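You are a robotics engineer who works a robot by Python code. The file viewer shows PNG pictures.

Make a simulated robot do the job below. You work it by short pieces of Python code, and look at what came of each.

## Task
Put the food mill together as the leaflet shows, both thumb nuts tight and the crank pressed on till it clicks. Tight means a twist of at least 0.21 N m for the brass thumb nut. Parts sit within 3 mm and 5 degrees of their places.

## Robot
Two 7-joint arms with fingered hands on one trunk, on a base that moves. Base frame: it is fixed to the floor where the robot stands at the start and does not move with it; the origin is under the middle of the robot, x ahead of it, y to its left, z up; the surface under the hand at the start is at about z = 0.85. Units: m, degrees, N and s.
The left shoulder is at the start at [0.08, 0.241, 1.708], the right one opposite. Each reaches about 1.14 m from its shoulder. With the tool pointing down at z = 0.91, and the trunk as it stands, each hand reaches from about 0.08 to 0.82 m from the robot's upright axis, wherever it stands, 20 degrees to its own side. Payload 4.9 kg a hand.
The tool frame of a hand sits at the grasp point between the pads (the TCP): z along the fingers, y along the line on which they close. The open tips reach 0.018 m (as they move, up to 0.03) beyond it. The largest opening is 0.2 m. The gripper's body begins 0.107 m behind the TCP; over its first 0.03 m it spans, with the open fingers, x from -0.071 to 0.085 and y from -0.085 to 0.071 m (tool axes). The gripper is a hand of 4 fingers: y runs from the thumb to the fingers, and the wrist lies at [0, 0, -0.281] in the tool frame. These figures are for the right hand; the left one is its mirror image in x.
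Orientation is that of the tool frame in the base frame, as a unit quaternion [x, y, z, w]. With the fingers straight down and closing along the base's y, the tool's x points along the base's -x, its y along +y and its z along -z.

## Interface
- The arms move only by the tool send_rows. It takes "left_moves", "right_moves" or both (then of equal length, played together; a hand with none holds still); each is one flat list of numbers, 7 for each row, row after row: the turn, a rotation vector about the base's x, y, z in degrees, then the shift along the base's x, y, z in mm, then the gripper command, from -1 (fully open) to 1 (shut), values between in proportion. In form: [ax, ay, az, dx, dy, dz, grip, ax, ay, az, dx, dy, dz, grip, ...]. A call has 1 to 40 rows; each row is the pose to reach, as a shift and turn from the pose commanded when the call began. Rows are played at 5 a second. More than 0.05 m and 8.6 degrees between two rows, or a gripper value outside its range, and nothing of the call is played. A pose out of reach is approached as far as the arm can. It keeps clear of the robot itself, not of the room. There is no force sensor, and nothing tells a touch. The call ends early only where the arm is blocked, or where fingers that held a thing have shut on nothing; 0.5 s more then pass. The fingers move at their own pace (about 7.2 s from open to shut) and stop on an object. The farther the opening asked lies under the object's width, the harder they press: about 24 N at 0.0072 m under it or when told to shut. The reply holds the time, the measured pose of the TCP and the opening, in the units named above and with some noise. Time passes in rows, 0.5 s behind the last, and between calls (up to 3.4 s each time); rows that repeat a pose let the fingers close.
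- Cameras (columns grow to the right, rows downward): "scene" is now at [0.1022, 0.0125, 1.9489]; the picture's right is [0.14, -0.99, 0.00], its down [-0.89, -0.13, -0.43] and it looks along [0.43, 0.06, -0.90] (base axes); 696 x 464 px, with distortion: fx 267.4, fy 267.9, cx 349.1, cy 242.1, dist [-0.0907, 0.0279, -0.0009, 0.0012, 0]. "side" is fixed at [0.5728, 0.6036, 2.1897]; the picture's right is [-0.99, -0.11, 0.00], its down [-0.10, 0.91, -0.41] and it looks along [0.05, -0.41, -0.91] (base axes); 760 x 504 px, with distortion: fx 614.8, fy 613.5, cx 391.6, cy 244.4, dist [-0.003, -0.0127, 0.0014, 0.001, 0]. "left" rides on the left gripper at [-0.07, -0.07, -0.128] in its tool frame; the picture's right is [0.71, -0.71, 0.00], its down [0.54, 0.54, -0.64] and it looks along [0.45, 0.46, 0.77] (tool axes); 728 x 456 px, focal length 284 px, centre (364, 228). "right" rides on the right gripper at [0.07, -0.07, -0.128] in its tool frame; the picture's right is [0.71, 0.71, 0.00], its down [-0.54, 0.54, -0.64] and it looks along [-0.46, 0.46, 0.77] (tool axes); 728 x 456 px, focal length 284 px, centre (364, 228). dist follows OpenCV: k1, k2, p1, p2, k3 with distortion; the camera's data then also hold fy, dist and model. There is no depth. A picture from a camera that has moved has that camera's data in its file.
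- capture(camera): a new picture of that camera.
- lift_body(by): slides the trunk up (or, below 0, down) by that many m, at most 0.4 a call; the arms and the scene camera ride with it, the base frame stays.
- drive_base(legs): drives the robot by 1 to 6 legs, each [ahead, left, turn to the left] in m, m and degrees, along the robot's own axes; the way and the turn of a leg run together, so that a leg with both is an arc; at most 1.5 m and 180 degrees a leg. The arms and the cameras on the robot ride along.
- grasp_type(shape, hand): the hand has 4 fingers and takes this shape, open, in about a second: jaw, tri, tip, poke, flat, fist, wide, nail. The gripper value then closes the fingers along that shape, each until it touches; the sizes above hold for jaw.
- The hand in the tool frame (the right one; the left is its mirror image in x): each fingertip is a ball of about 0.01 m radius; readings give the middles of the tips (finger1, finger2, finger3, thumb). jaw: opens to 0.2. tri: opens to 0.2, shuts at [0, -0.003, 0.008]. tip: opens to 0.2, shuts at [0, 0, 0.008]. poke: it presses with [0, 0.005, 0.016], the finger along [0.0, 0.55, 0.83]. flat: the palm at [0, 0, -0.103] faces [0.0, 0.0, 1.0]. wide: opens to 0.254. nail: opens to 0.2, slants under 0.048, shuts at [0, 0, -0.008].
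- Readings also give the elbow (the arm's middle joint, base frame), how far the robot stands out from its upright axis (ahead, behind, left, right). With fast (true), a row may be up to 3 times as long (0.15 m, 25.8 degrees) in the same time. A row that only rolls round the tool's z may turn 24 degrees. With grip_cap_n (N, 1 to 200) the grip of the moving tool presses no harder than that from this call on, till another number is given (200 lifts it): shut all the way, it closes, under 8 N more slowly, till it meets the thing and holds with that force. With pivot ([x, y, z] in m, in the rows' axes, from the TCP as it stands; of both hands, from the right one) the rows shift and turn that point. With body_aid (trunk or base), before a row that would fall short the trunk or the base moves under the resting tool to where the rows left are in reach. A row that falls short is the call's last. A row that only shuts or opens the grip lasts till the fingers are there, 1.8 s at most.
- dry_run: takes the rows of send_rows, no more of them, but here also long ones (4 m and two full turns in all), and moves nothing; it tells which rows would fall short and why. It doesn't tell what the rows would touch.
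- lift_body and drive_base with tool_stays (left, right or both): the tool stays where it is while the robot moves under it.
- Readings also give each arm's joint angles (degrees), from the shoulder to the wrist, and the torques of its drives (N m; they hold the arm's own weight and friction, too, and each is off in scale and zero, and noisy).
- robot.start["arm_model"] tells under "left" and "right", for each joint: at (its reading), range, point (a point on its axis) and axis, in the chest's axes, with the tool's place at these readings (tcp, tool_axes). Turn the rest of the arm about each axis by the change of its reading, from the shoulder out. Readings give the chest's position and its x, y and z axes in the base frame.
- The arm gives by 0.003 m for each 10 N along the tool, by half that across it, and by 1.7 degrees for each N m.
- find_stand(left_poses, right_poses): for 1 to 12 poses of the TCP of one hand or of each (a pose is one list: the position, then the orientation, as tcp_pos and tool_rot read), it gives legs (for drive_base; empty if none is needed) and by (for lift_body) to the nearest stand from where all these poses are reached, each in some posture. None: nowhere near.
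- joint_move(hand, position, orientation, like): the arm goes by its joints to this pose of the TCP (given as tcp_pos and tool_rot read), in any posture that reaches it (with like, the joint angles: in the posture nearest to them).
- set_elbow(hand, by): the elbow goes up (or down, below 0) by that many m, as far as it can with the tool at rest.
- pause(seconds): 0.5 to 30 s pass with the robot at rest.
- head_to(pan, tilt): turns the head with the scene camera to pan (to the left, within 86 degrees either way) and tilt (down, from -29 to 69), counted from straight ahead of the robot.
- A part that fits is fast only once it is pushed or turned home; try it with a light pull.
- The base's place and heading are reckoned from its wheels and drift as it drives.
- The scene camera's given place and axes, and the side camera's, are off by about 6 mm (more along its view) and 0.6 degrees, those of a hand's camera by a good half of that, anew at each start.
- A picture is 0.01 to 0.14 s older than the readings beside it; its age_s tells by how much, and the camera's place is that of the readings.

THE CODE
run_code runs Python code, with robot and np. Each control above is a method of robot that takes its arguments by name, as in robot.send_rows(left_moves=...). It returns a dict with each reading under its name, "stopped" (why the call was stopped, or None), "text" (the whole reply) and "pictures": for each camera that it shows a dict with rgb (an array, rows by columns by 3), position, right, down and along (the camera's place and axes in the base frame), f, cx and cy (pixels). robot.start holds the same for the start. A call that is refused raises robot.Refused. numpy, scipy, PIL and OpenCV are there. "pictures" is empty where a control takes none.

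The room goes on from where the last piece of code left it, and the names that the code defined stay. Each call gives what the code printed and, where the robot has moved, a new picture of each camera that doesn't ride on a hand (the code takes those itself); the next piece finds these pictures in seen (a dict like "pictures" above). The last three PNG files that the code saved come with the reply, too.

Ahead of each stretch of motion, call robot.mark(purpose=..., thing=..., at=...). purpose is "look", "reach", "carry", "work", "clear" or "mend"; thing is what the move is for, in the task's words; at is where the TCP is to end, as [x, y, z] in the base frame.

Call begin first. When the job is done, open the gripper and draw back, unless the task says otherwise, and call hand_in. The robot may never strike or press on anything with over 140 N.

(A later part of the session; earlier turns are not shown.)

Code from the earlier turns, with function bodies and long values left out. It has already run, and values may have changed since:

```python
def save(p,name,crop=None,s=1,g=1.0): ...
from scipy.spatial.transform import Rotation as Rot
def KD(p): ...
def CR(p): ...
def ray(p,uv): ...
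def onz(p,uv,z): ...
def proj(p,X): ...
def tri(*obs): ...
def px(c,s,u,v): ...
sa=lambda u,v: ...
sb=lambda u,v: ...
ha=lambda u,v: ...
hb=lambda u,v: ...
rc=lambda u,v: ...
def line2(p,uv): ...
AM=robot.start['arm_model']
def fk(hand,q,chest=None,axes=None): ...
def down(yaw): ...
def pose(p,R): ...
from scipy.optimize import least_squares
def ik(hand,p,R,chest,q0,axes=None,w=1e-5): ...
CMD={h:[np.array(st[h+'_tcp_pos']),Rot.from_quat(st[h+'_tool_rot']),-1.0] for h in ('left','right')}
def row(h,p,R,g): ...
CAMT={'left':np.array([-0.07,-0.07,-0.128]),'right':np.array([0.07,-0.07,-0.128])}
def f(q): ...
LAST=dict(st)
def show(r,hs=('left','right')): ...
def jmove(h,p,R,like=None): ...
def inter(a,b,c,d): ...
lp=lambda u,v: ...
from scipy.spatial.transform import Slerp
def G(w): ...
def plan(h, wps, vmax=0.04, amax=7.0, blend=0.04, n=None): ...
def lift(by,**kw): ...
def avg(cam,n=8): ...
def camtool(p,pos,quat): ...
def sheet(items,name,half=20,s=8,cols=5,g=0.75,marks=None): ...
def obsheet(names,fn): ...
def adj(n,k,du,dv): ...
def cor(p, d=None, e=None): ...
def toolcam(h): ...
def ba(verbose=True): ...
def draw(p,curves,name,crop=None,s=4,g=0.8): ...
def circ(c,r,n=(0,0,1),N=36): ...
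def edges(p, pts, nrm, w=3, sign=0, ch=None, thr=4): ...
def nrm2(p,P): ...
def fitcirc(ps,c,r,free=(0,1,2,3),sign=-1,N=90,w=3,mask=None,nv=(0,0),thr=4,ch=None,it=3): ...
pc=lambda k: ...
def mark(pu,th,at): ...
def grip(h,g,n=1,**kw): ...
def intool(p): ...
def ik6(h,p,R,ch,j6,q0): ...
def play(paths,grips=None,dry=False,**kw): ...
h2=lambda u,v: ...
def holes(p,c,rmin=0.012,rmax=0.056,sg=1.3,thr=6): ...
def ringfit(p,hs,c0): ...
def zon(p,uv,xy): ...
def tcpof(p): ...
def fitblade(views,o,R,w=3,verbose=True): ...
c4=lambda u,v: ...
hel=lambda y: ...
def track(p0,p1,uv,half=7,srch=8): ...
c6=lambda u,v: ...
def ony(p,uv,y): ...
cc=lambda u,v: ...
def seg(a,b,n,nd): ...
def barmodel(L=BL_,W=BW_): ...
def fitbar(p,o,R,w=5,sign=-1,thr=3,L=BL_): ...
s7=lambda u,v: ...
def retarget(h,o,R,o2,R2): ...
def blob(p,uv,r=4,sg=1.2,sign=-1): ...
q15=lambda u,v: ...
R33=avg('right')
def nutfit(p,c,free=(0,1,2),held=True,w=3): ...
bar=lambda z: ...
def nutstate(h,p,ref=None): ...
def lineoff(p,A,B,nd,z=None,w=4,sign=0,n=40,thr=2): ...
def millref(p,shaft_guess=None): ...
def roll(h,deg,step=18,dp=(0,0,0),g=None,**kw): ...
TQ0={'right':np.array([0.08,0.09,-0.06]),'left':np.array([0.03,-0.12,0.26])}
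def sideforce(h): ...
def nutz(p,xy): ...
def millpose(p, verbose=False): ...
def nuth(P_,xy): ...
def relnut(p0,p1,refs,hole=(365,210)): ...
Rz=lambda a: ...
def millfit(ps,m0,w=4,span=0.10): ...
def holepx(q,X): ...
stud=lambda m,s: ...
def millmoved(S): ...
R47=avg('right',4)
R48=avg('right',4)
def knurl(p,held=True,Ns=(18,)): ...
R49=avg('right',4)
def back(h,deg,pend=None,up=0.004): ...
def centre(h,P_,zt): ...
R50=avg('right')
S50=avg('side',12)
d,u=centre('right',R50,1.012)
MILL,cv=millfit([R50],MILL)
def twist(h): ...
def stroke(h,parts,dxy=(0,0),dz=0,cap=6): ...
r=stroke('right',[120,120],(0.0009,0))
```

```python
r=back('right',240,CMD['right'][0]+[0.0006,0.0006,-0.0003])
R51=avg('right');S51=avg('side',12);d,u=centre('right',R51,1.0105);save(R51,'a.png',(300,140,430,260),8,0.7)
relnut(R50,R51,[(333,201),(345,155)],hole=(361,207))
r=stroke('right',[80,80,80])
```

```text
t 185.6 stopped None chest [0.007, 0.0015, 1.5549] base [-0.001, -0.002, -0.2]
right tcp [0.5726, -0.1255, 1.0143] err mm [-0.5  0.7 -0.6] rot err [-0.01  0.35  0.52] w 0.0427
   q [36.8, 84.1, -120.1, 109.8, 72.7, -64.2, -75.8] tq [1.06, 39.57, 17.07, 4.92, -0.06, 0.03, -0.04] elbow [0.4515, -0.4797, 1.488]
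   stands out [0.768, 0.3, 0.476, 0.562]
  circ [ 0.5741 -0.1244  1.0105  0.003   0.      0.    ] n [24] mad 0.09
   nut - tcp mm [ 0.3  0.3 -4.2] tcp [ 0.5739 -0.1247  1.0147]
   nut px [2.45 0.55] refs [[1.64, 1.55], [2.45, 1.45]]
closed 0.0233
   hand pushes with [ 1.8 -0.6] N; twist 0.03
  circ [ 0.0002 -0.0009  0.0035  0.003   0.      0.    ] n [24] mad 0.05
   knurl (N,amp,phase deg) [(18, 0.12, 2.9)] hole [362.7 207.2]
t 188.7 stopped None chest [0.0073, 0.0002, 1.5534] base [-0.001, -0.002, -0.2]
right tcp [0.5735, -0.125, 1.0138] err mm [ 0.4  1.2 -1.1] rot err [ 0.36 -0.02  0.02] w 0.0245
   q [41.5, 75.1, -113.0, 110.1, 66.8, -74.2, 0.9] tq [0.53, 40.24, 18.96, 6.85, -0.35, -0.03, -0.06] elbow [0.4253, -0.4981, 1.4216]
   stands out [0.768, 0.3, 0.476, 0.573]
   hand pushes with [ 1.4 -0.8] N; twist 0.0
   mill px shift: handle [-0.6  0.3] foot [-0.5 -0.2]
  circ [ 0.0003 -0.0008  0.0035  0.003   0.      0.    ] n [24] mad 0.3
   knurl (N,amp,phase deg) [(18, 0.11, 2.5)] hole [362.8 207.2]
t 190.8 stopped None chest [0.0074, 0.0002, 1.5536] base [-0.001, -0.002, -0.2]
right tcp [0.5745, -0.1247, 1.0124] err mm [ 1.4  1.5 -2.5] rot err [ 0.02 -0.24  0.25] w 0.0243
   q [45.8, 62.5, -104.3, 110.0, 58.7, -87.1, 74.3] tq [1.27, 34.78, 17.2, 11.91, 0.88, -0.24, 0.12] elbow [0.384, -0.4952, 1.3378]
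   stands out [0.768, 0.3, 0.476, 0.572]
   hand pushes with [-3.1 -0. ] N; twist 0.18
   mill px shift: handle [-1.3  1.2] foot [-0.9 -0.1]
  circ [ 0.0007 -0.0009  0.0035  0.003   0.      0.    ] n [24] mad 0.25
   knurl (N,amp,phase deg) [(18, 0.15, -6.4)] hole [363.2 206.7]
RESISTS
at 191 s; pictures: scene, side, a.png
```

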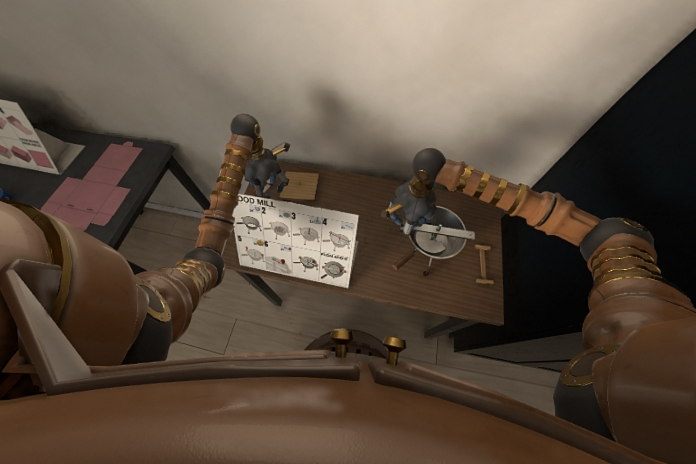

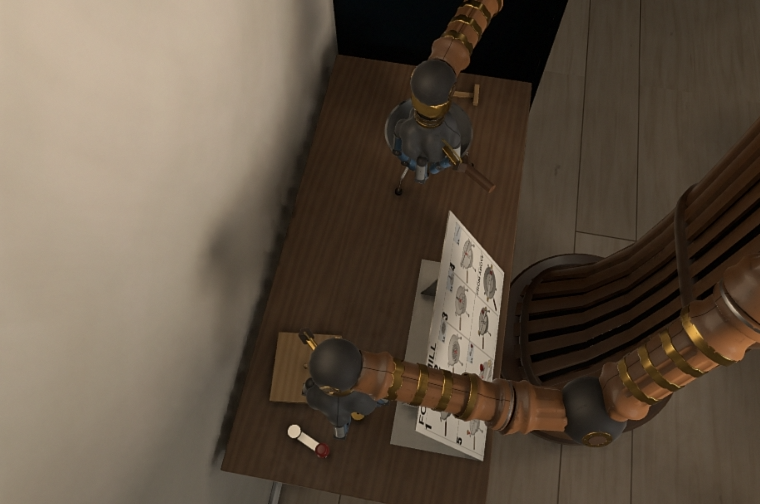

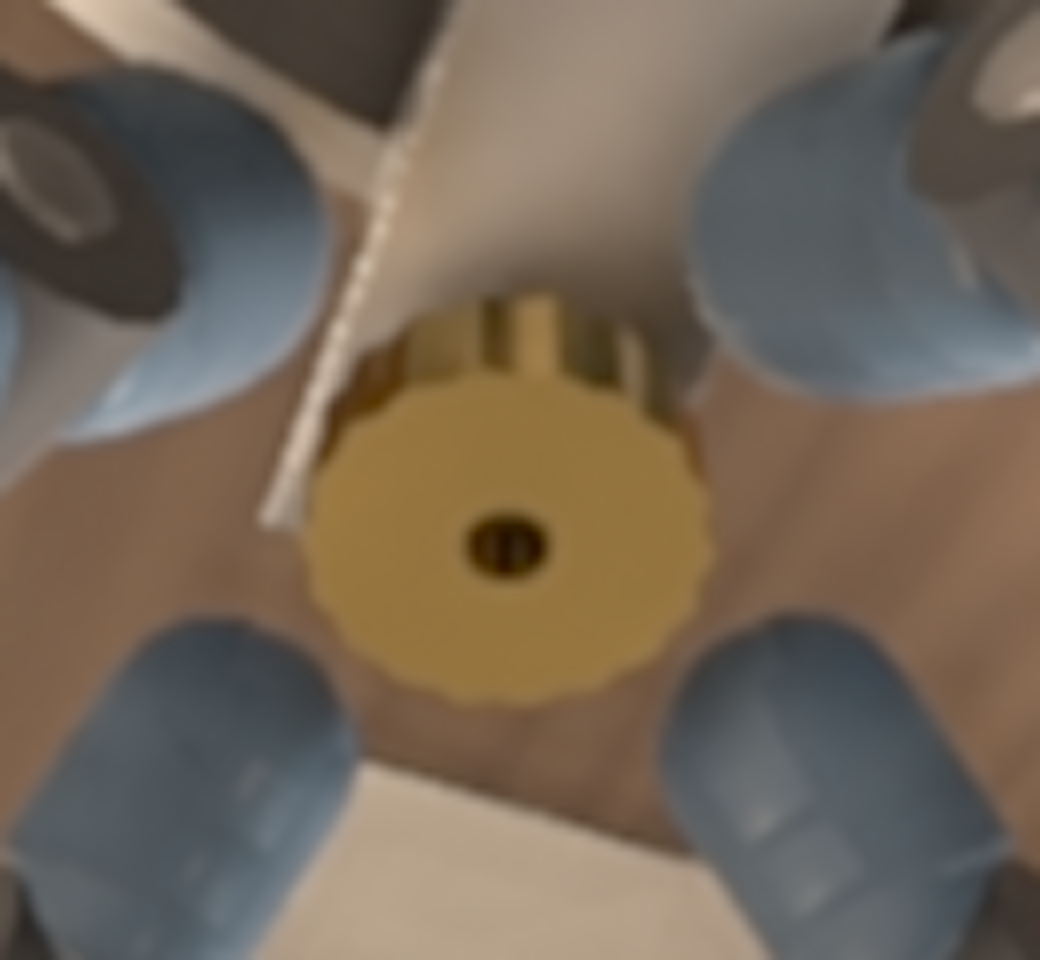

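```python
R52=avg('right');S52=avg('side');print(tcpof(R52)[0],LAST['right_fingertips']);save(R52,'a.png',(280,130,450,280),6,0.7)
S31=S52
p0=CMD['right'][0]+[0.0008,0,0]
r=play({'right':[(p0,CMD['right'][1])]*2},{'right':1},quiet=True,grip_cap_n=16);print(r['right_width'],r['right_tcp_pos'],r['right_fingertips']);sideforce('right');knurl(avg('right',3))
def tstep(h,a):
    r=roll(h,a,4,quiet=True);P_=avg(h,3);print('+',a,'tcp',r[h+'_tcp_pos'],tcpof(P_)[0],'tq',r[h+'_joint torques'],'w',r[h+'_width'],'yaw err',(Rot.from_quat(r[h+'_tool_rot'])*CMD[h][1].inv()).as_rotvec(degrees=True)[2].round(2));print('   ',r[h+'_fingertips']);sideforce(h);millmoved(avg('side',4));knurl(P_);return P_
for i in range(2):
    P_=tstep('right',8)
    if twist('right')>0.34:break
save(P_,'b.png',(280,130,450,280),6,0.7)
```

```text
[ 0.5744 -0.1245  1.0144] [[0.0213, -0.0013, 0.0075], [0.0004, 0.0211, 0.0086], [-0.021, 0.001, 0.008], [0.0001, -0.0209, 0.0071]]
0.0244 [0.5732, -0.125, 1.0149] [[0.0197, -0.0002, 0.0074], [0.0002, 0.0204, 0.0079], [-0.0194, 0.0003, 0.0078], [0.0001, -0.0209, 0.0071]]
   hand pushes with [-0.1 -0.5] N; twist 0.17
  circ [ 0.0001 -0.0007  0.0035  0.003   0.      0.    ] n [24] mad 0.2
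   knurl (N,amp,phase deg) [(18, 0.15, -3.4)] hole [362.8 207.5]
+ 8 tcp [0.5744, -0.125, 1.0145] [ 0.5739 -0.1258  1.015 ] tq [1.23, 34.63, 18.52, 11.74, 0.36, 0.21, 0.13] w 0.0245 yaw err 0.6
    [[0.0197, -0.0002, 0.0074], [0.0002, 0.0204, 0.0079], [-0.0194, 0.0003, 0.0078], [0.0001, -0.0209, 0.0071]]
   hand pushes with [-0.8  0.8] N; twist 0.19
   mill px shift: handle [ 0.1 -0.4] foot [-0.1 -0.5]
  circ [ 0.0001 -0.0009  0.0035  0.003   0.      0.    ] n [24] mad 0.2
   knurl (N,amp,phase deg) [(18, 0.12, -4.3)] hole [362.5 207.4]
+ 8 tcp [0.5744, -0.1248, 1.0143] [ 0.5751 -0.1264  1.0163] tq [1.25, 34.97, 18.5, 13.04, 0.93, 0.05, 0.22] w 0.0245 yaw err 0.65
    [[0.0197, -0.0002, 0.0074], [0.0002, 0.0204, 0.0079], [-0.0194, 0.0003, 0.0078], [0.0001, -0.0209, 0.0071]]
   hand pushes with [-2.8  1.1] N; twist 0.28
   mill px shift: handle [ 0.2 -0.5] foot [-0.1 -0.5]
  circ [ 0.0001 -0.0007  0.0035  0.003   0.      0.    ] n [24] mad 0.11
   knurl (N,amp,phase deg) [(18, 0.11, -4.5)] hole [362.8 207.6]
at 194 s; pictures: scene, side, a.png, b.png
```

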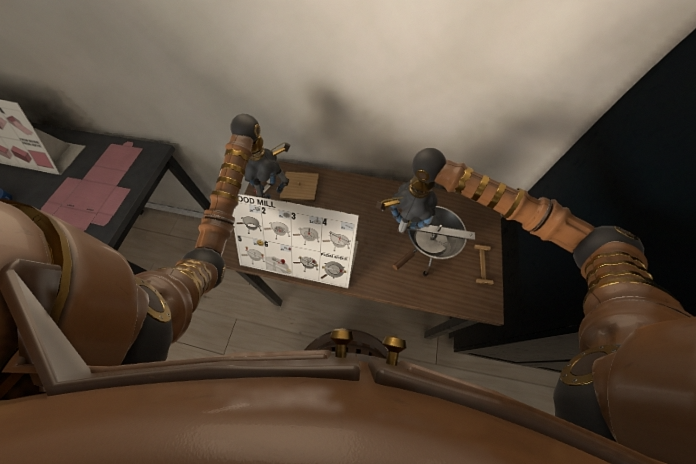

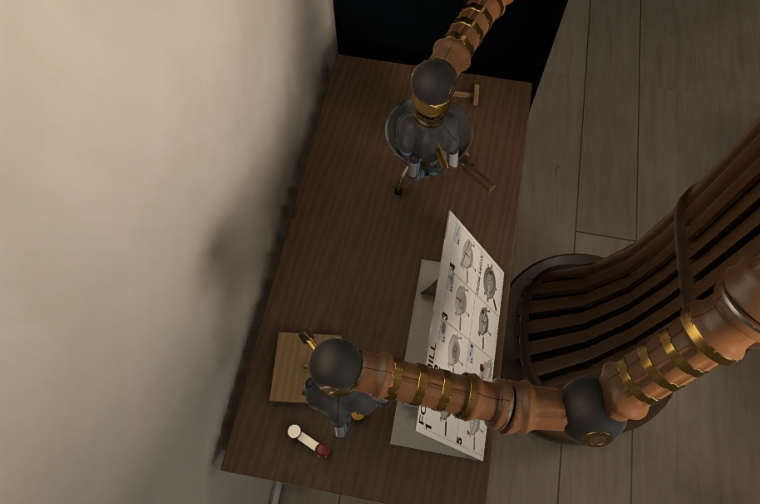

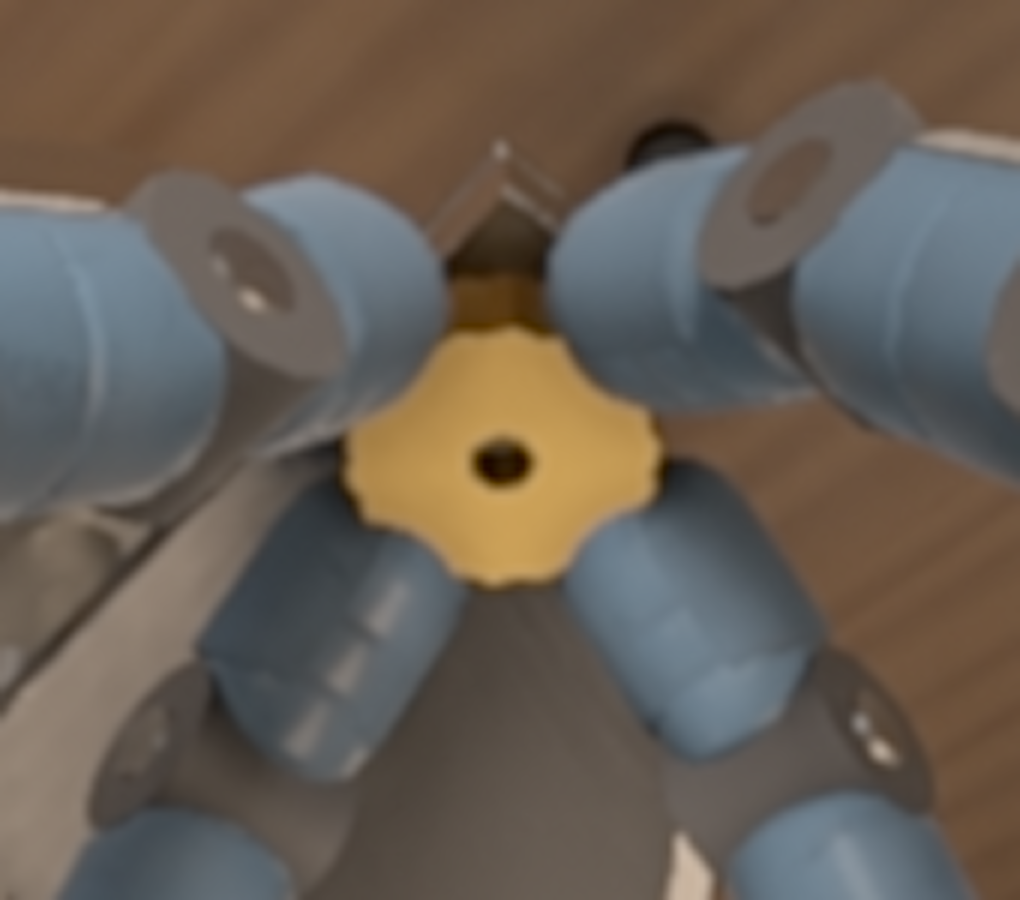

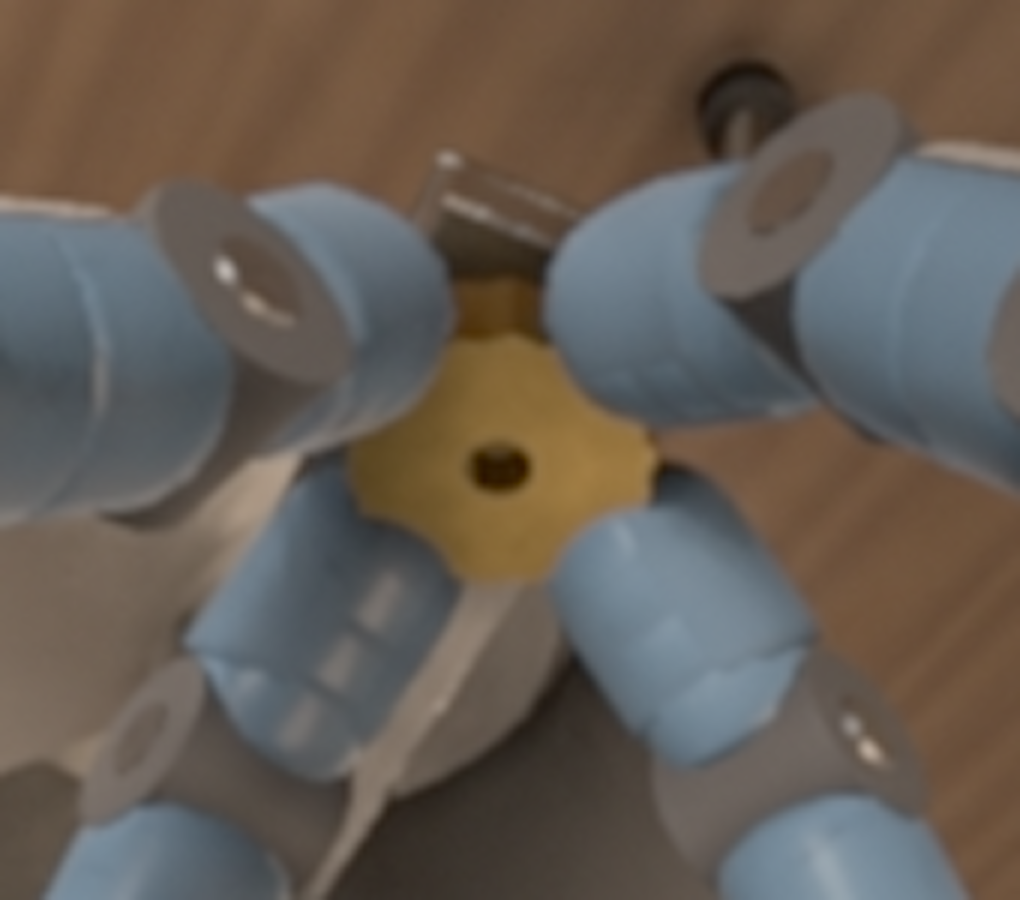

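```python
for i in range(2):
    P_=tstep('right',8)
    if twist('right')>0.335:break
```

```text
+ 8 tcp [0.5742, -0.1251, 1.0144] [ 0.5744 -0.1252  1.0141] tq [1.03, 32.59, 17.14, 12.84, 1.1, -0.19, 0.25] w 0.0245 yaw err 0.77
    [[0.0197, -0.0002, 0.0074], [0.001, 0.0192, 0.0081], [-0.0199, 0.0013, 0.0083], [0.0001, -0.0209, 0.0071]]
   hand pushes with [-3.7  0.6] N; twist 0.31
   mill px shift: handle [ 0.1 -0.4] foot [-0.1 -0.5]
  circ [ 0.0001 -0.0006  0.0035  0.003   0.      0.    ] n [24] mad 0.19
   knurl (N,amp,phase deg) [(18, 0.07, -6.6)] hole [362.9 207.7]
+ 8 tcp [0.5742, -0.1253, 1.0145] [ 0.5734 -0.1252  1.016 ] tq [0.56, 32.91, 17.68, 12.71, 0.78, -0.06, 0.3] w 0.0242 yaw err 0.87
    [[0.0204, -0.0013, 0.0078], [0.001, 0.0192, 0.0081], [-0.0199, 0.0013, 0.0083], [0.0001, -0.0209, 0.0071]]
   hand pushes with [-2.5  0.6] N; twist 0.36
   mill px shift: handle [ 0.1 -0.4] foot [-0.1 -0.5]
  circ [ 0.0002 -0.0006  0.0035  0.003   0.      0.    ] n [24] mad 0.09
   knurl (N,amp,phase deg) [(18, 0.04, -6.2)] hole [363.  207.5]
at 195 s; pictures: scene, side
```

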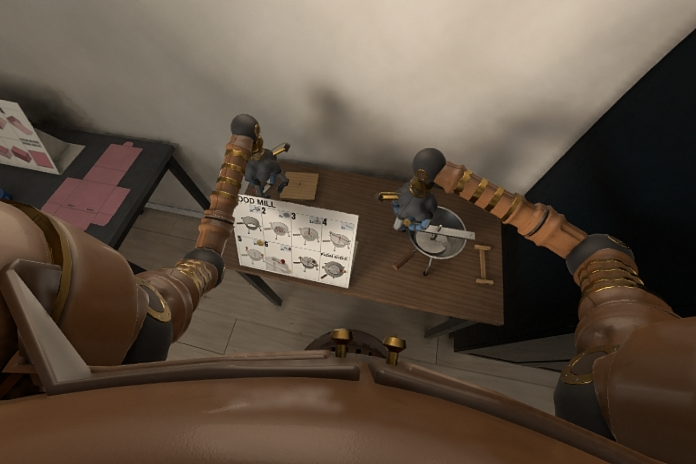

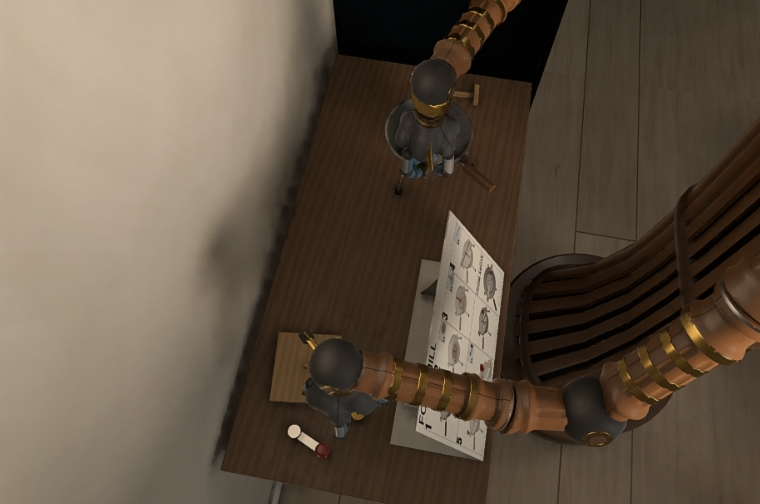

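```python
def jac(h,q):
    t,R,_=fk(h,q);J=np.zeros((6,7))
    for i in range(7):
        q2=q.copy();q2[i]+=0.01;t2,R2,_=fk(h,q2);J[:3,i]=(t2-t)/0.01;J[3:,i]=Rot.from_matrix(R2@R.T).as_rotvec()/0.01
    return t,R,J
def sim(h,q,path,ch,W=None):
    q=np.array(q,float);out=[];W=np.ones(7) if W is None else W
    for p,R in path:
        for k in range(3):
            t,Rt,J=jac(h,q);e=np.r_[p-ch-t,(R*Rot.from_matrix(Rt).inv()).as_rotvec()]
            q=q+W*(np.linalg.pinv(J*W)@e)*(0.5 if k==0 else 1)
        out.append((q.copy(),fk(h,q,ch)[2][3]))
    return out
def lin(p0,R0_,p1,R1_,n=20): 
    rv=(R1_*R0_.inv()).as_rotvec();return [(np.array(p0)+(np.array(p1)-p0)*u,Rot.from_rotvec(rv*u)*R0_) for u in np.linspace(0,1,n+1)[1:]]
o=sim('right',[41.8,43.1,-70.6,106.2,45.2,-114.8,4.4],lin(np.array([0.64,-0.165,1.035]),down(-49),[0.575,-0.227,1.025],down(-49)),np.array([0.007,0,1.488]));print(o[-1],'real [59.5 55.2 -91.7 117 57.5 -103.7 12.9]')
o=sim('right',[70.4,19.6,-86.4,103.4,20.1,-103.4,-20.3],lin(np.array([0.565,-0.238,1.036]),down(-49),[0.528,-0.455,1.047],down(38))+lin(np.array([0.528,-0.455,1.047]),down(38),[0.528,-0.457,0.96],down(45),8),np.array([0.007,0,1.679]));print(o[-1],'real [86.1 47.4 -109.7 91.8 45.7 -76.8 -116.4]')
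o=sim('right',[48.7,46.8,-93.4,109.9,47.5,-101.2,144.4],[(np.array([0.5726,-0.126,1.015]),down(y)) for y in np.linspace(-176,64,24)],np.array([0.007,0,1.553]));print(o[-1],'real [36.8 84.1 -120.1 109.8 72.7 -64.2 -75.8]')
print(LAST['right_joint angles'],LAST['right_elbow'],LAST['left_joint angles'])
```

```text
(array([  56.4243,   37.7834,  -77.6414,  115.7821,   42.5336, -117.7623,    0.0227]), array([ 0.2703, -0.455 ,  1.1405])) real [59.5 55.2 -91.7 117 57.5 -103.7 12.9]
(array([  85.4423,   47.2017, -109.7616,   91.0103,   45.2706,  -76.6171, -115.9725]), array([ 0.1452, -0.5578,  1.3646])) real [86.1 47.4 -109.7 91.8 45.7 -76.8 -116.4]
(array([  36.2515,   83.8521, -120.0445,  108.8366,   73.3053,  -64.267 ,  -75.9432]), array([ 0.4579, -0.4765,  1.4856])) real [36.8 84.1 -120.1 109.8 72.7 -64.2 -75.8]
[47.1, 56.9, -100.5, 110.0, 54.8, -92.6, 102.2] [0.3611, -0.4837, 1.305] [48.5, 29.1, -49.3, 88.0, 22.5, -106.6, 93.3]
at 195 s; pictures: none, as the robot has not moved
```

```python
def armpts(h,q,ch):
    t,R,P=fk(h,q,ch);pts=[];
    for a,b,r0,r1 in ((P[1],P[3],0.09,0.09),(P[3],P[4],0.09,0.06),(P[4],P[5],0.05,0.05)):
        for u in np.linspace(0,1,10): pts.append((a+(b-a)*u,r0+(r1-r0)*u))
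    pts+=[(t+R@[0,0,-0.13],0.09),(t+R@[0,0,-0.05],0.085),(t+R@(CAMT[h]*[1.05,1.05,1.08]),0.03)]
    return pts
def dcab(p): return np.hypot(max(0,0.265-p[0]),max(0,p[1]+0.613+0.07*max(0,p[0]-0.265)))
LA,LB=np.array([0.544,0.455,1.116]),np.array([0.516,0.035,1.116])
LP=np.array([LA+(LB-LA)*u+np.array([-0.15,0.01,-0.26])*v for u in np.linspace(0,1,30) for v in np.linspace(0,1,15)])
def check(h,path):
    ch=np.array(LAST['chest position']);o=sim(h,LAST[h+'_joint angles'],path,ch);rg=np.array(AM[h]['range'])
    Q=np.array([q for q,_ in o]);A=[armpts(h,q,ch) for q in Q]
    print(h,len(path),'rows; end',Q[-1].round(0),'elbow',o[-1][1].round(2),'margins',np.minimum(Q-rg[:,0],rg[:,1]-Q).min(0).round(0),
      'cab',round(min(dcab(p)-r for a in A for p,r in a),3),'leaf(arm)',round(min(np.linalg.norm(LP-p,axis=1).min()-r for a in A for p,r in a[:-3]),3),'leaf(hand)',round(min(np.linalg.norm(LP-p,axis=1).min()-r for a in A for p,r in a[-3:]),3),'wall',round(min(0.915+0.065*p[1]-p[0]-r for a in A for p,r in a),3))
    return o
p0,R0_=CMD['right'][0].copy(),CMD['right'][1]
Ry=lambda a:Rot.from_euler('y',a,degrees=True);Rx=lambda a:Rot.from_euler('x',a,degrees=True)
for pe,Re,pm,Rm_ in [([0.30,-0.28,0.97],Ry(-35)*R0_,[0.47,-0.16,1.07],Ry(-18)*R0_),
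                  ([0.30,-0.22,1.0],Rx(30)*Ry(-25)*R0_,[0.47,-0.14,1.08],Rx(15)*Ry(-15)*R0_),
                  ([0.30,-0.25,1.0],Rx(25)*Ry(-25)*R0_*Rz(40),[0.47,-0.14,1.08],Rx(15)*Ry(-15)*R0_*Rz(30)),
                  ([0.28,-0.30,0.96],Rx(15)*Ry(-15)*R0_*Rz(40),[0.40,-0.18,1.06],Rx(15)*Ry(-15)*R0_*Rz(35))]:
    pr=plan('right',[(p0+[0,0,0.055],R0_),(pm,Rm_),(pe,Re)],blend=0.025);check('right',pr)
```

```text
right 14 rows; end [  92.   71. -170.  142.  -27.  -70.  132.] elbow [ 0.07 -0.65  1.37] margins [ 15.  53. -23.   1. 106.  18.  40.] cab -0.054 leaf(arm) 0.202 leaf(hand) 0.055 wall 0.243
right 13 rows; end [ 115.   72. -156.  141.   21.  -34.   96.] elbow [-0.08 -0.63  1.38] margins [ -8.  52.  -9.   3. 106.  19.  65.] cab -0.027 leaf(arm) 0.203 leaf(hand) 0.055 wall 0.243
right 17 rows; end [ 123.   71. -154.  142.   27.  -40.  124.] elbow [-0.13 -0.6   1.37] margins [-16.  53.  -7.   2. 106.  19.  42.] cab -0.011 leaf(arm) 0.202 leaf(hand) 0.054 wall 0.243
right 17 rows; end [ 118.   71. -150.  139.   30.  -53.  122.] elbow [-0.09 -0.62  1.37] margins [-11.  53.  -3.   2. 106.  19.  40.] cab -0.018 leaf(arm) 0.202 leaf(hand) 0.054 wall 0.243
at 195 s; pictures: none, as the robot has not moved
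```

```python
ch=np.array(LAST['chest position'])
pr=plan('right',[(p0+[0,0,0.06],R0_)],vmax=0.02);o=check('right',pr);qa=o[-1][0]
rg=np.array(AM['right']['range'])
def handpts(h,q):
    t,R,P=fk(h,q,ch);return t,R,P,np.array([t+R@x for x in ([.04,0,.018],[-.04,0,.018],[0,.04,.018],[0,-.04,.018],[.085,0,-.03],[-.085,0,-.03],[0,.085,-.03],[0,-.085,-.03],CAMT[h]*[1.25,1.25,1])])
def f(q):
    res=[0.003*(q-qa)]
    t1,R1,P1,H1_=handpts('right',q);t0=fk('right',qa,ch)[0]
    res.append([20*max(0,H1_[:,0].max()-0.385),20*max(0,P1[3][1]+0.36),20*max(0,0.97-t1[2]),0.1*max(0,q[3]-133),20*max(0,t1[1]+0.22),20*max(0,-0.45-t1[1])])
    for u in np.linspace(0,1,9)[1:]:
        qq=qa+(q-qa)*u;t,R,P,H=handpts('right',qq)
        over=np.clip((H[:,0]-0.37)/0.03,0,1)
        d=t1-t0;s_=np.clip((t-t0)@d/(d@d),0,1)
        res.append([30*(over*np.maximum(0,1.05-H[:,2])).max(),30*max(0,0.04-min(dcab(p)-r for p,r in armpts('right',qq,ch))),20*max(0,np.linalg.norm(t-t0-s_*d)-0.12),20*max(0,P[3][1]+0.25)])
    return np.concatenate(res)
sols=[]
for seed in ([40,-15,-45,130,0,-90,50],[95,20,-110,130,20,-80,90],[20,-25,-50,130,-40,-100,50],[-20,-25,20,130,30,-100,90],[100,20,-90,130,20,-100,90]):
    s=least_squares(f,np.clip(np.array(seed,float),rg[:,0]+9,rg[:,1]-9),bounds=(rg[:,0]+8,rg[:,1]-8),max_nfev=40);sols.append((s.cost,s.x));print(round(s.cost,3),s.x.round(0))
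sols.sort(key=lambda a:a[0]);qr=sols[0][1]
for u in np.linspace(0,1,9):
    qq=qa+(qr-qa)*u;t,R,P,H=handpts('right',qq);print(t.round(2),R[:,2].round(2),'elb',P[3].round(2),'wr',P[5].round(2),'low',H[:,2].min().round(3),'cab',round(min(dcab(p)-r for p,r in armpts('right',qq,ch)),3))
```

```text
right 5 rows; end [ 46.  59. -95. 113.  60. -97. 105.] elbow [ 0.38 -0.49  1.32] margins [ 60.  65.  47.  34. 104.  18.  67.] cab 0.041 leaf(arm) 0.203 leaf(hand) 0.056 wall 0.243
1.214 [ -20.  -51.    3.  125. -144. -107.  -13.]
4.085 [  99.   29.  -96.  133.   84. -107.   -6.]
1.085 [ -20.  -51.    2.  119. -156. -107.  129.]
5.755 [  11.  -22.   40.  115.   78. -107.   38.]
0.059 [  62.   28.  -44.  127.  153. -107.   94.]
[ 0.57 -0.13  1.07] [ 0. -0. -1.] elb [ 0.38 -0.49  1.32] wr [ 0.57 -0.13  1.36] low 1.057 cab 0.041
[ 0.54 -0.09  1.11] [-0.15  0.19 -0.97] elb [ 0.36 -0.49  1.3 ] wr [ 0.58 -0.15  1.39] low 1.087 cab 0.039
[ 0.5  -0.07  1.17] [-0.27  0.38 -0.88] elb [ 0.34 -0.49  1.28] wr [ 0.58 -0.18  1.41] low 1.132 cab 0.04
[ 0.47 -0.06  1.23] [-0.37  0.55 -0.75] elb [ 0.32 -0.48  1.26] wr [ 0.58 -0.21  1.44] low 1.188 cab 0.042
[ 0.45 -0.07  1.29] [-0.44  0.67 -0.59] elb [ 0.3  -0.48  1.24] wr [ 0.57 -0.25  1.46] low 1.247 cab 0.046
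[ 0.42 -0.09  1.36] [-0.5   0.76 -0.41] elb [ 0.28 -0.47  1.22] wr [ 0.56 -0.3   1.47] low 1.302 cab 0.051
[ 0.39 -0.12  1.41] [-0.55  0.8  -0.24] elb [ 0.26 -0.46  1.21] wr [ 0.54 -0.35  1.48] low 1.356 cab 0.059
[ 0.36 -0.17  1.46] [-0.59  0.81 -0.08] elb [ 0.24 -0.45  1.19] wr [ 0.52 -0.39  1.49] low 1.405 cab 0.073
[ 0.31 -0.22  1.5 ] [-0.63  0.78  0.05] elb [ 0.22 -0.44  1.17] wr [ 0.49 -0.44  1.49] low 1.428 cab 0.089
at 195 s; pictures: none, as the robot has not moved
```

```python
S=avg('side',4);C=avg('scene',4);Rr=avg('right',3)
save(S,'s.png',None,2);save(C,'c.png',None,2);save(Rr,'r.png',None,1.5)
```

```text
at 195 s; pictures: s.png, c.png, r.png
```

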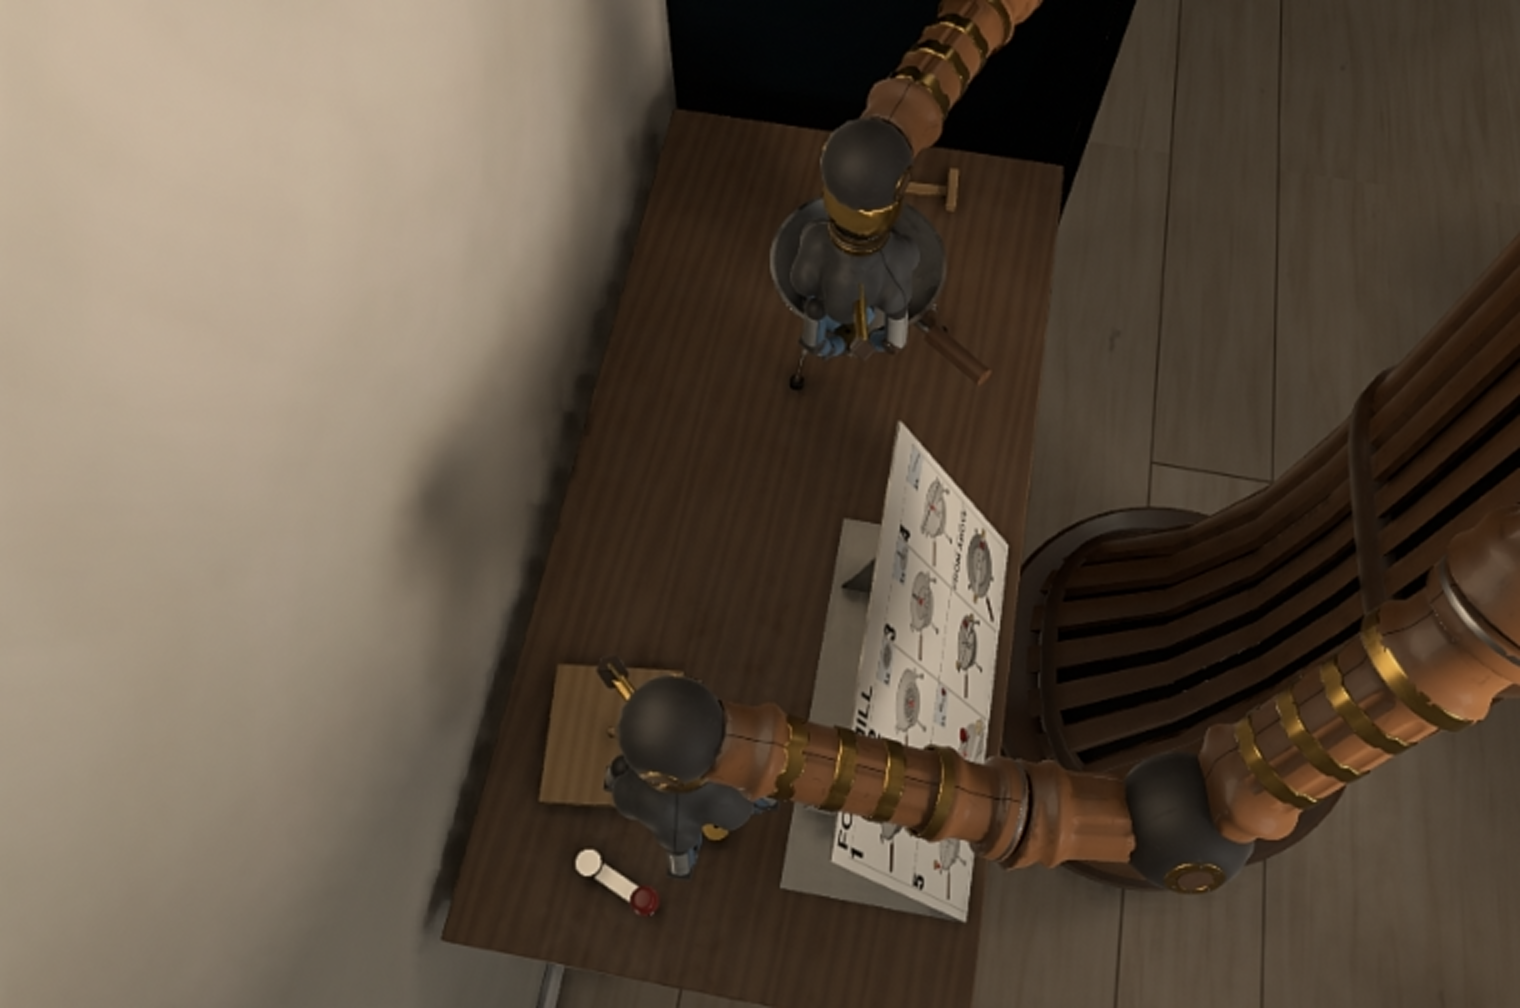

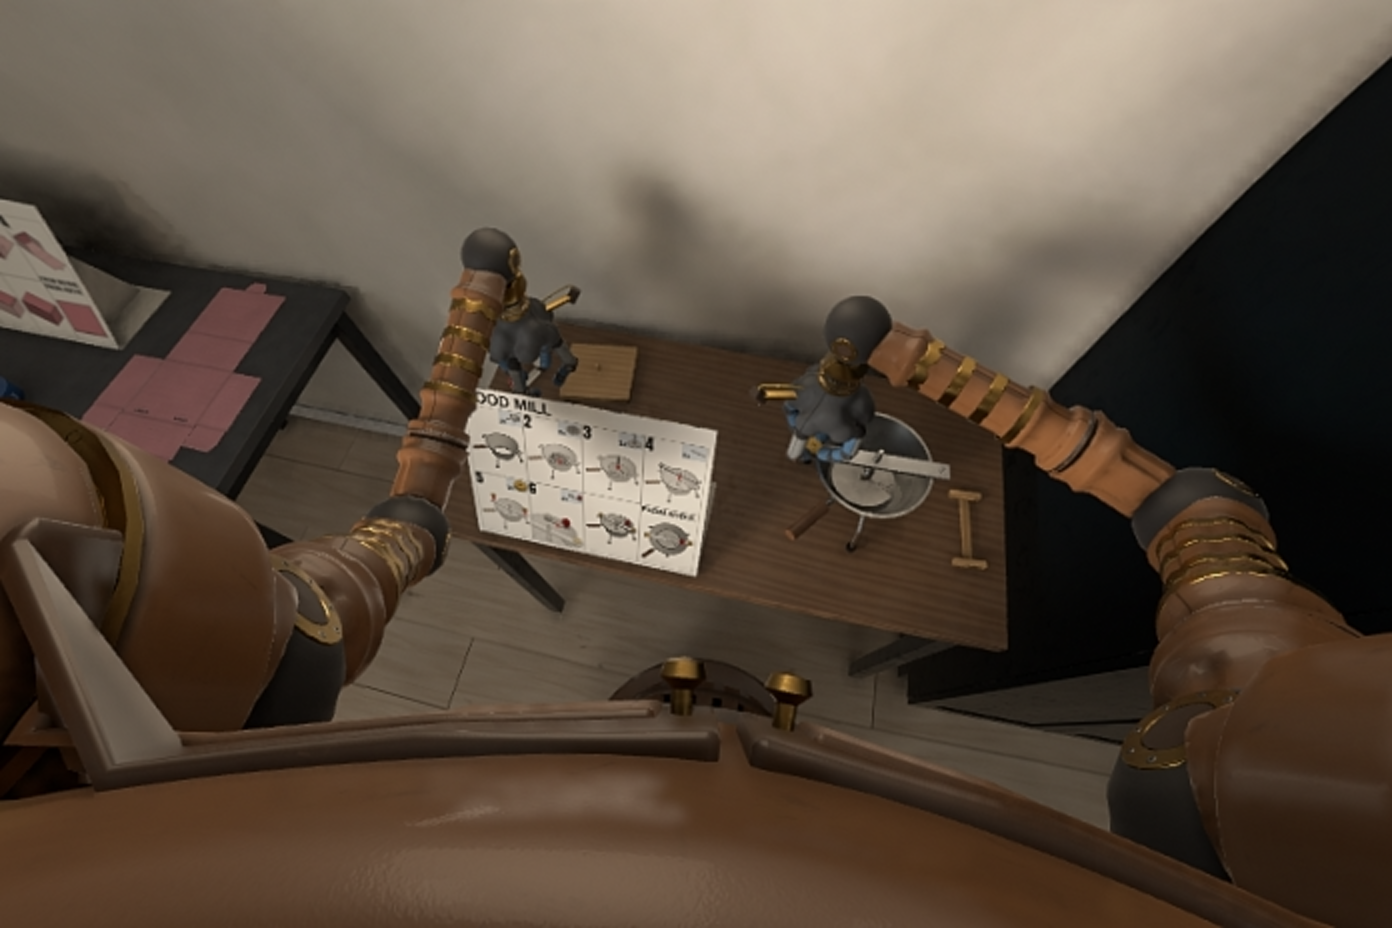

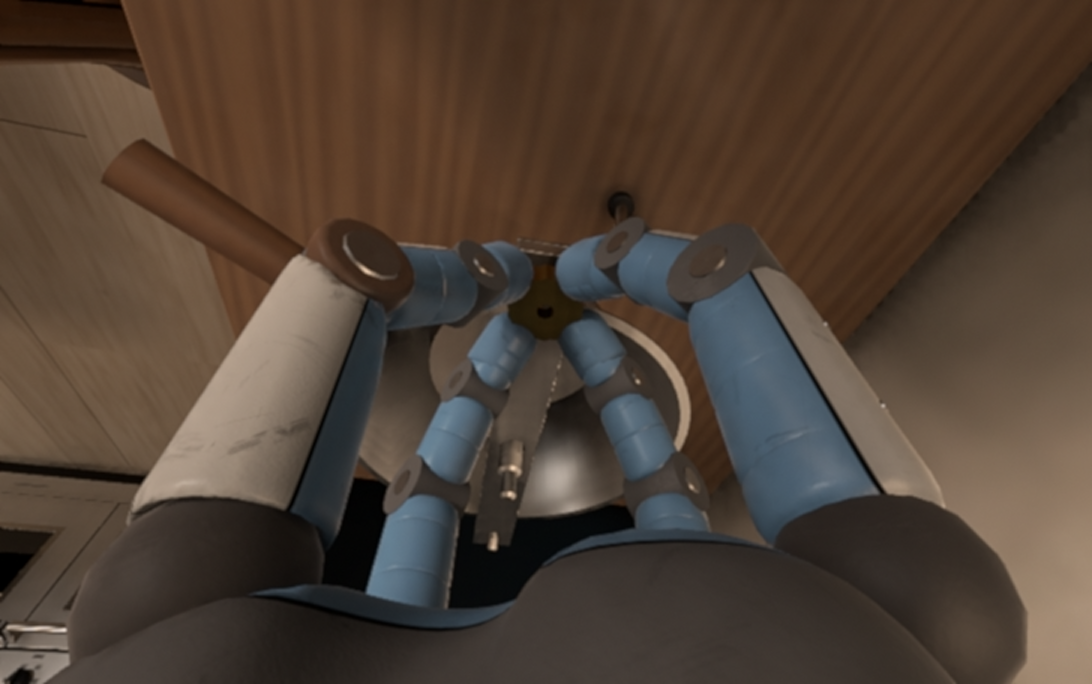

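```python
import time
# fast fk/jac
def fkj(h,q):
    m=AMF[h];R=np.eye(3);t=np.zeros(3);pts=[];ax=[]
    for i in range(7):
        p=m['p'][i];K=m['K'][i];th=np.radians(q[i]-m['at'][i])
        pts.append(R@p+t);ax.append(R@m['a'][i])
        Ri=np.eye(3)+np.sin(th)*K+(1-np.cos(th))*m['K2'][i]
        t=R@(p-Ri@p)+t;R=R@Ri
    tcp=R@m['tcp']+t;pts=np.array(pts);ax=np.array(ax)
    J=np.r_[np.cross(ax,tcp-pts).T,ax.T]*np.pi/180
    return tcp,R@m['T'],pts,J
AMF={}
for h in AM:
    a=np.array(AM[h]['axis']);a/=np.linalg.norm(a,axis=1)[:,None]
    K=[np.array([[0,-v[2],v[1]],[v[2],0,-v[0]],[-v[1],v[0],0]]) for v in a]
    AMF[h]=dict(p=np.array(AM[h]['point']),a=a,K=K,K2=[k@k for k in K],at=AM[h]['at'],tcp=np.array(AM[h]['tcp']),T=np.array(AM[h]['tool_axes']).T)
def simf(h,q,path,ch):
    q=np.array(q,float);out=[]
    for p,R in path:
        M=R.as_matrix()
        for k in range(3):
            t,Rt,P,J=fkj(h,q);E=M@Rt.T;e=np.r_[p-ch-t,0.5*(E[2,1]-E[1,2]),0.5*(E[0,2]-E[2,0]),0.5*(E[1,0]-E[0,1])]
            q=q+J.T@np.linalg.solve(J@J.T+1e-12*np.eye(6),e)*(0.5 if k==0 else 1)
        out.append((q.copy(),P+ch))
    return out
ch=np.array(LAST['chest position']);q0=LAST['right_joint angles'];p0,R0=CMD['right'][0].copy(),CMD['right'][1]
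rg=np.array(AM['right']['range'])
def mk(x):
    return [(p0+[0,0,0.05],R0),(x[0:3],Rot.from_rotvec(x[3:6])*R0),(x[6:9],Rot.from_rotvec(x[9:12])*R0)]
def ev(x,pr=False):
    path=plan('right',mk(x),n=16);o=simf('right',q0,path,ch);Q=np.array([q for q,_ in o])
    cab=min(dcab(P[3])-0.09 for q,P in o[2:]);mg=np.minimum(Q-rg[:,0],rg[:,1]-Q).min()
    W=o[-1][1][5];t=path[-1][0];Rm=path[-1][1]
    pts=[(W,0.05),(t+Rm.apply([0,0,-0.13]),0.09),(t+Rm.apply([0,0,-0.03]),0.07),(t+Rm.apply(CAMT['right']*1.07),0.03)]
    free=min(np.hypot(p[0]-0.566,p[1]+0.348)-r-0.15 for p,r in pts)
    L=np.linalg.norm(x[0:3]-p0)+np.linalg.norm(x[6:9]-x[0:3])+0.15*(np.linalg.norm(x[3:6])+np.linalg.norm(x[9:12]-x[3:6]))
    c=L+30*max(0,0.045-cab)+0.1*max(0,8-mg)+20*max(0,0.035-free)+20*max(0,1.06-x[2])+20*max(0,0.97-x[8])+20*max(0,x[1]+0.12)+20*max(0,x[7]+0.3)
    if pr: print(np.round(x[:3],3),np.degrees(x[3:6]).round(0),np.round(x[6:9],3),np.degrees(x[9:]).round(0),'cab',round(cab,3),'mg',round(mg),'free',round(free,3),'L',round(L,2),'q',Q[-1].round(0),'elbow',o[-1][1][3].round(2))
    return c
from scipy.optimize import minimize
t0=time.time();res=[]
for x0 in ([0.42,-0.15,1.07,0,-0.1,-0.5,0.28,-0.33,1.02,0,-0.2,-1.0],[0.45,-0.2,1.1,-0.3,-0.3,-0.5,0.28,-0.36,1.02,-0.3,-0.2,-0.8]):
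    s=minimize(ev,np.array(x0),method='Powell',options=dict(maxfev=900,direc=np.diag([.03]*3+[.2]*3+[.03]*3+[.2]*3),xtol=1e-2));ev(s.x,True);res.append(s);print(s.fun,time.time()-t0)
```

```text
[ 0.453 -0.128  1.06 ] [ 10.  49. -75.] [ 0.306 -0.3    0.98 ] [-13.  -9. -59.] cab 0.045 mg 7 free 0.035 L 0.77 q [  88.   57. -140.  140.   26. -103.  165.] elbow [ 0.12 -0.6   1.29]
0.8518516694065718 6.64141583442688
[ 0.619 -0.12   1.06 ] [ 16.   5. -77.] [ 0.288 -0.301  0.972] [ -7.   1. -63.] cab 0.042 mg 8 free 0.034 L 0.73 q [  99.   57. -138.  139.   34.  -97.  156.] elbow [ 0.05 -0.6   1.28]
0.8233818825145657 13.342207431793213
at 195 s; pictures: none, as the robot has not moved
```

```python
def swivel(h,q,ch,dz):
    q=np.array(q,float);t0,R0_,P,J=fkj(h,q);z0=P[3][2];rg=np.array(AM[h]['range'])
    for k in range(600):
        t,Rt,P,J=fkj(h,q)
        if (P[3][2]-z0-dz)*np.sign(dz)>=0:break
        n=np.linalg.svd(J)[2][-1];s=np.sign(fkj(h,q+0.01*n)[2][3][2]-P[3][2])*np.sign(dz)
        q2=simf(h,q+0.5*s*n,[(t0+ch,Rot.from_matrix(R0_))],ch)[0][0]
        if np.minimum(q2-rg[:,0],rg[:,1]-q2).min()<2:break
        q=q2
    return q,fkj(h,q)[2][3]+ch
import copy
def planfrom(h,p,R,wps,**kw):
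    old=CMD[h][:];CMD[h][0],CMD[h][1]=np.array(p,float),R
    try: return plan(h,wps,**kw)
    finally: CMD[h][:]=old
def rep(h,o):
    rg=np.array(AM[h]['range']);Q=np.array([q for q,_ in o])
    return 'cab %.3f'%min(dcab(P[3])-0.09 for q,P in o),'mg',np.minimum(Q-rg[:,0],rg[:,1]-Q).min(0).round(0),'q',Q[-1].round(0),'elbow',o[-1][1][3].round(2)
for tilt in (0,20,35):
  for dz in (-0.1,-0.15):
    pa=p0+[0,0,0.06];Ra=Ry(-tilt)*R0
    o1=simf('right',q0,plan('right',[(p0+[0,0,0.04],R0),(pa,Ra)]),ch)
    q1,e1=swivel('right',o1[-1][0],ch,dz)
    print('tilt',tilt,dz,*rep('right',o1),'-> sw',q1.round(0),e1.round(2))
    for pe,Re in (((0.29,-0.33,1.02),Ra),((0.33,-0.33,1.05),Ry(-30)*R0),((0.29,-0.33,1.02),Ry(-tilt)*Rz(-40)*R0)):
        o2=simf('right',q1,planfrom('right',pa,Ra,[((0.42,-0.22,1.075),Slerp([0,1],Rot.concatenate([Ra,Re]))(0.5)),(pe,Re)]),ch)
        print('     ',pe,*rep('right',o2))
```

```text
tilt 0 -0.1 cab 0.041 mg [ 60.  65.  48.  34. 104.  18.  67.] q [ 46.  59. -95. 113.  60. -97. 105.] elbow [ 0.38 -0.49  1.32] -> sw [  45.   41.  -82.  113.   45. -113.   92.] [ 0.32 -0.43  1.22]
      (0.29, -0.33, 1.02) cab 0.055 mg [ -6.  66.  13.   2. 119.  -2.  80.] q [ 113.   58. -134.  145.   38.  -95.   81.] elbow [-0.03 -0.59  1.29]
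      (0.33, -0.33, 1.05) cab 0.051 mg [-12.  53.  -4.  -5. 120.   2.  79.] q [ 119.   71. -151.  151.    4.  -64.   92.] elbow [-0.1  -0.61  1.38]
      (0.29, -0.33, 1.02) cab 0.076 mg [-14.  73.  12.   2. 119.  -6.  60.] q [ 121.   51. -135.  145.   34. -102.  112.] elbow [-0.06 -0.54  1.25]
tilt 0 -0.15 cab 0.041 mg [ 60.  65.  48.  34. 104.  18.  67.] q [ 46.  59. -95. 113.  60. -97. 105.] elbow [ 0.38 -0.49  1.32] -> sw [  45.   41.  -81.  113.   45. -113.   92.] [ 0.32 -0.43  1.22]
      (0.29, -0.33, 1.02) cab 0.059 mg [ -6.  66.  13.   2. 120.  -3.  80.] q [ 113.   58. -134.  145.   38.  -96.   80.] elbow [-0.03 -0.59  1.29]
      (0.33, -0.33, 1.05) cab 0.055 mg [-13.  53.  -4.  -5. 120.   2.  80.] q [ 120.   71. -151.  151.    4.  -64.   92.] elbow [-0.1  -0.61  1.37]
      (0.29, -0.33, 1.02) cab 0.079 mg [-15.  73.  12.   2. 120.  -6.  60.] q [ 122.   51. -135.  145.   34. -102.  112.] elbow [-0.07 -0.54  1.25]
tilt 20 -0.1 cab 0.011 mg [ 55.  65.  41.  21. 107.  20.  60.] q [  52.   59. -106.  126.   36.  -92.  112.] elbow [ 0.34 -0.52  1.31] -> sw [  57.   41.  -98.  126.   26. -102.   96.] [ 0.27 -0.46  1.21]
      (0.29, -0.33, 1.02) cab 0.028 mg [ -5.  50.  -4.  -3. 138.  13.  74.] q [ 112.   74. -151.  150.   11.  -68.   96.] elbow [-0.06 -0.64  1.39]
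      (0.33, -0.33, 1.05) cab 0.027 mg [ -5.  49.  -4.  -5. 138.  13.  71.] q [ 112.   75. -151.  151.    1.  -64.  101.] elbow [-0.06 -0.64  1.4 ]
      (0.29, -0.33, 1.02) cab 0.047 mg [-18.  57.  -3.  -4. 138.  12.  50.] q [ 125.   67. -150.  150.   13.  -72.  122.] elbow [-0.13 -0.58  1.35]
tilt 20 -0.15 cab 0.011 mg [ 55.  65.  41.  21. 107.  20.  60.] q [  52.   59. -106.  126.   36.  -92.  112.] elbow [ 0.34 -0.52  1.31] -> sw [  59.   29.  -92.  126.   17. -106.   83.] [ 0.23 -0.41  1.16]
      (0.29, -0.33, 1.02) cab 0.099 mg [-13.  54.  -4.  -3. 145.   8.  83.] q [ 120.   70. -151.  150.   12.  -70.   87.] elbow [-0.11 -0.61  1.36]
      (0.33, -0.33, 1.05) cab 0.098 mg [-12.  53.  -4.  -5. 147.   9.  80.] q [ 119.   71. -151.  151.    4.  -64.   92.] elbow [-0.1  -0.61  1.38]
      (0.29, -0.33, 1.02) cab 0.120 mg [-24.  60.  -3.  -4. 147.   7.  58.] q [ 131.   64. -150.  150.   14.  -73.  114.] elbow [-0.16 -0.55  1.32]
tilt 35 -0.1 cab -0.003 mg [ 51.  66.  31.  16. 107.  20.  54.] q [  56.   58. -116.  131.   15.  -88.  118.] elbow [ 0.32 -0.53  1.3 ] -> sw [  67.   40. -112.  131.    7.  -92.   98.] [ 0.22 -0.48  1.2 ]
      (0.29, -0.33, 1.02) cab 0.032 mg [ -3.  45. -19.  -4. 142.  23.  55.] q [ 110.   79. -166.  148.  -22.  -57.  117.] elbow [-0.06 -0.65  1.43]
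      (0.33, -0.33, 1.05) cab 0.032 mg [ -0.  47.  -5.  -5. 157.  23.  65.] q [ 107.   77. -152.  151.   -1.  -64.  107.] elbow [-0.03 -0.66  1.42]
      (0.29, -0.33, 1.02) cab 0.045 mg [-18.  49. -16.  -4. 150.  23.  33.] q [ 125.   75. -163.  148.  -14.  -53.  139.] elbow [-0.15 -0.6   1.4 ]
tilt 35 -0.15 cab -0.003 mg [ 51.  66.  31.  16. 107.  20.  54.] q [  56.   58. -116.  131.   15.  -88.  118.] elbow [ 0.32 -0.53  1.3 ] -> sw [  76.   28. -113.  131.    1.  -93.   84.] [ 0.17 -0.42  1.15]
      (0.29, -0.33, 1.02) cab 0.097 mg [-11.  47. -17.  -4. 146.  22.  65.] q [ 118.   77. -164.  148.  -18.  -54.  107.] elbow [-0.11 -0.63  1.41]
      (0.33, -0.33, 1.05) cab 0.098 mg [ -8.  50.  -4.  -5. 161.  22.  75.] q [ 115.   74. -151.  151.    2.  -64.   97.] elbow [-0.08 -0.63  1.39]
      (0.29, -0.33, 1.02) cab 0.113 mg [-24.  51. -15.  -4. 154.  22.  42.] q [ 131.   73. -162.  148.  -10.  -51.  130.] elbow [-0.18 -0.57  1.39]
at 195 s; pictures: none, as the robot has not moved
```

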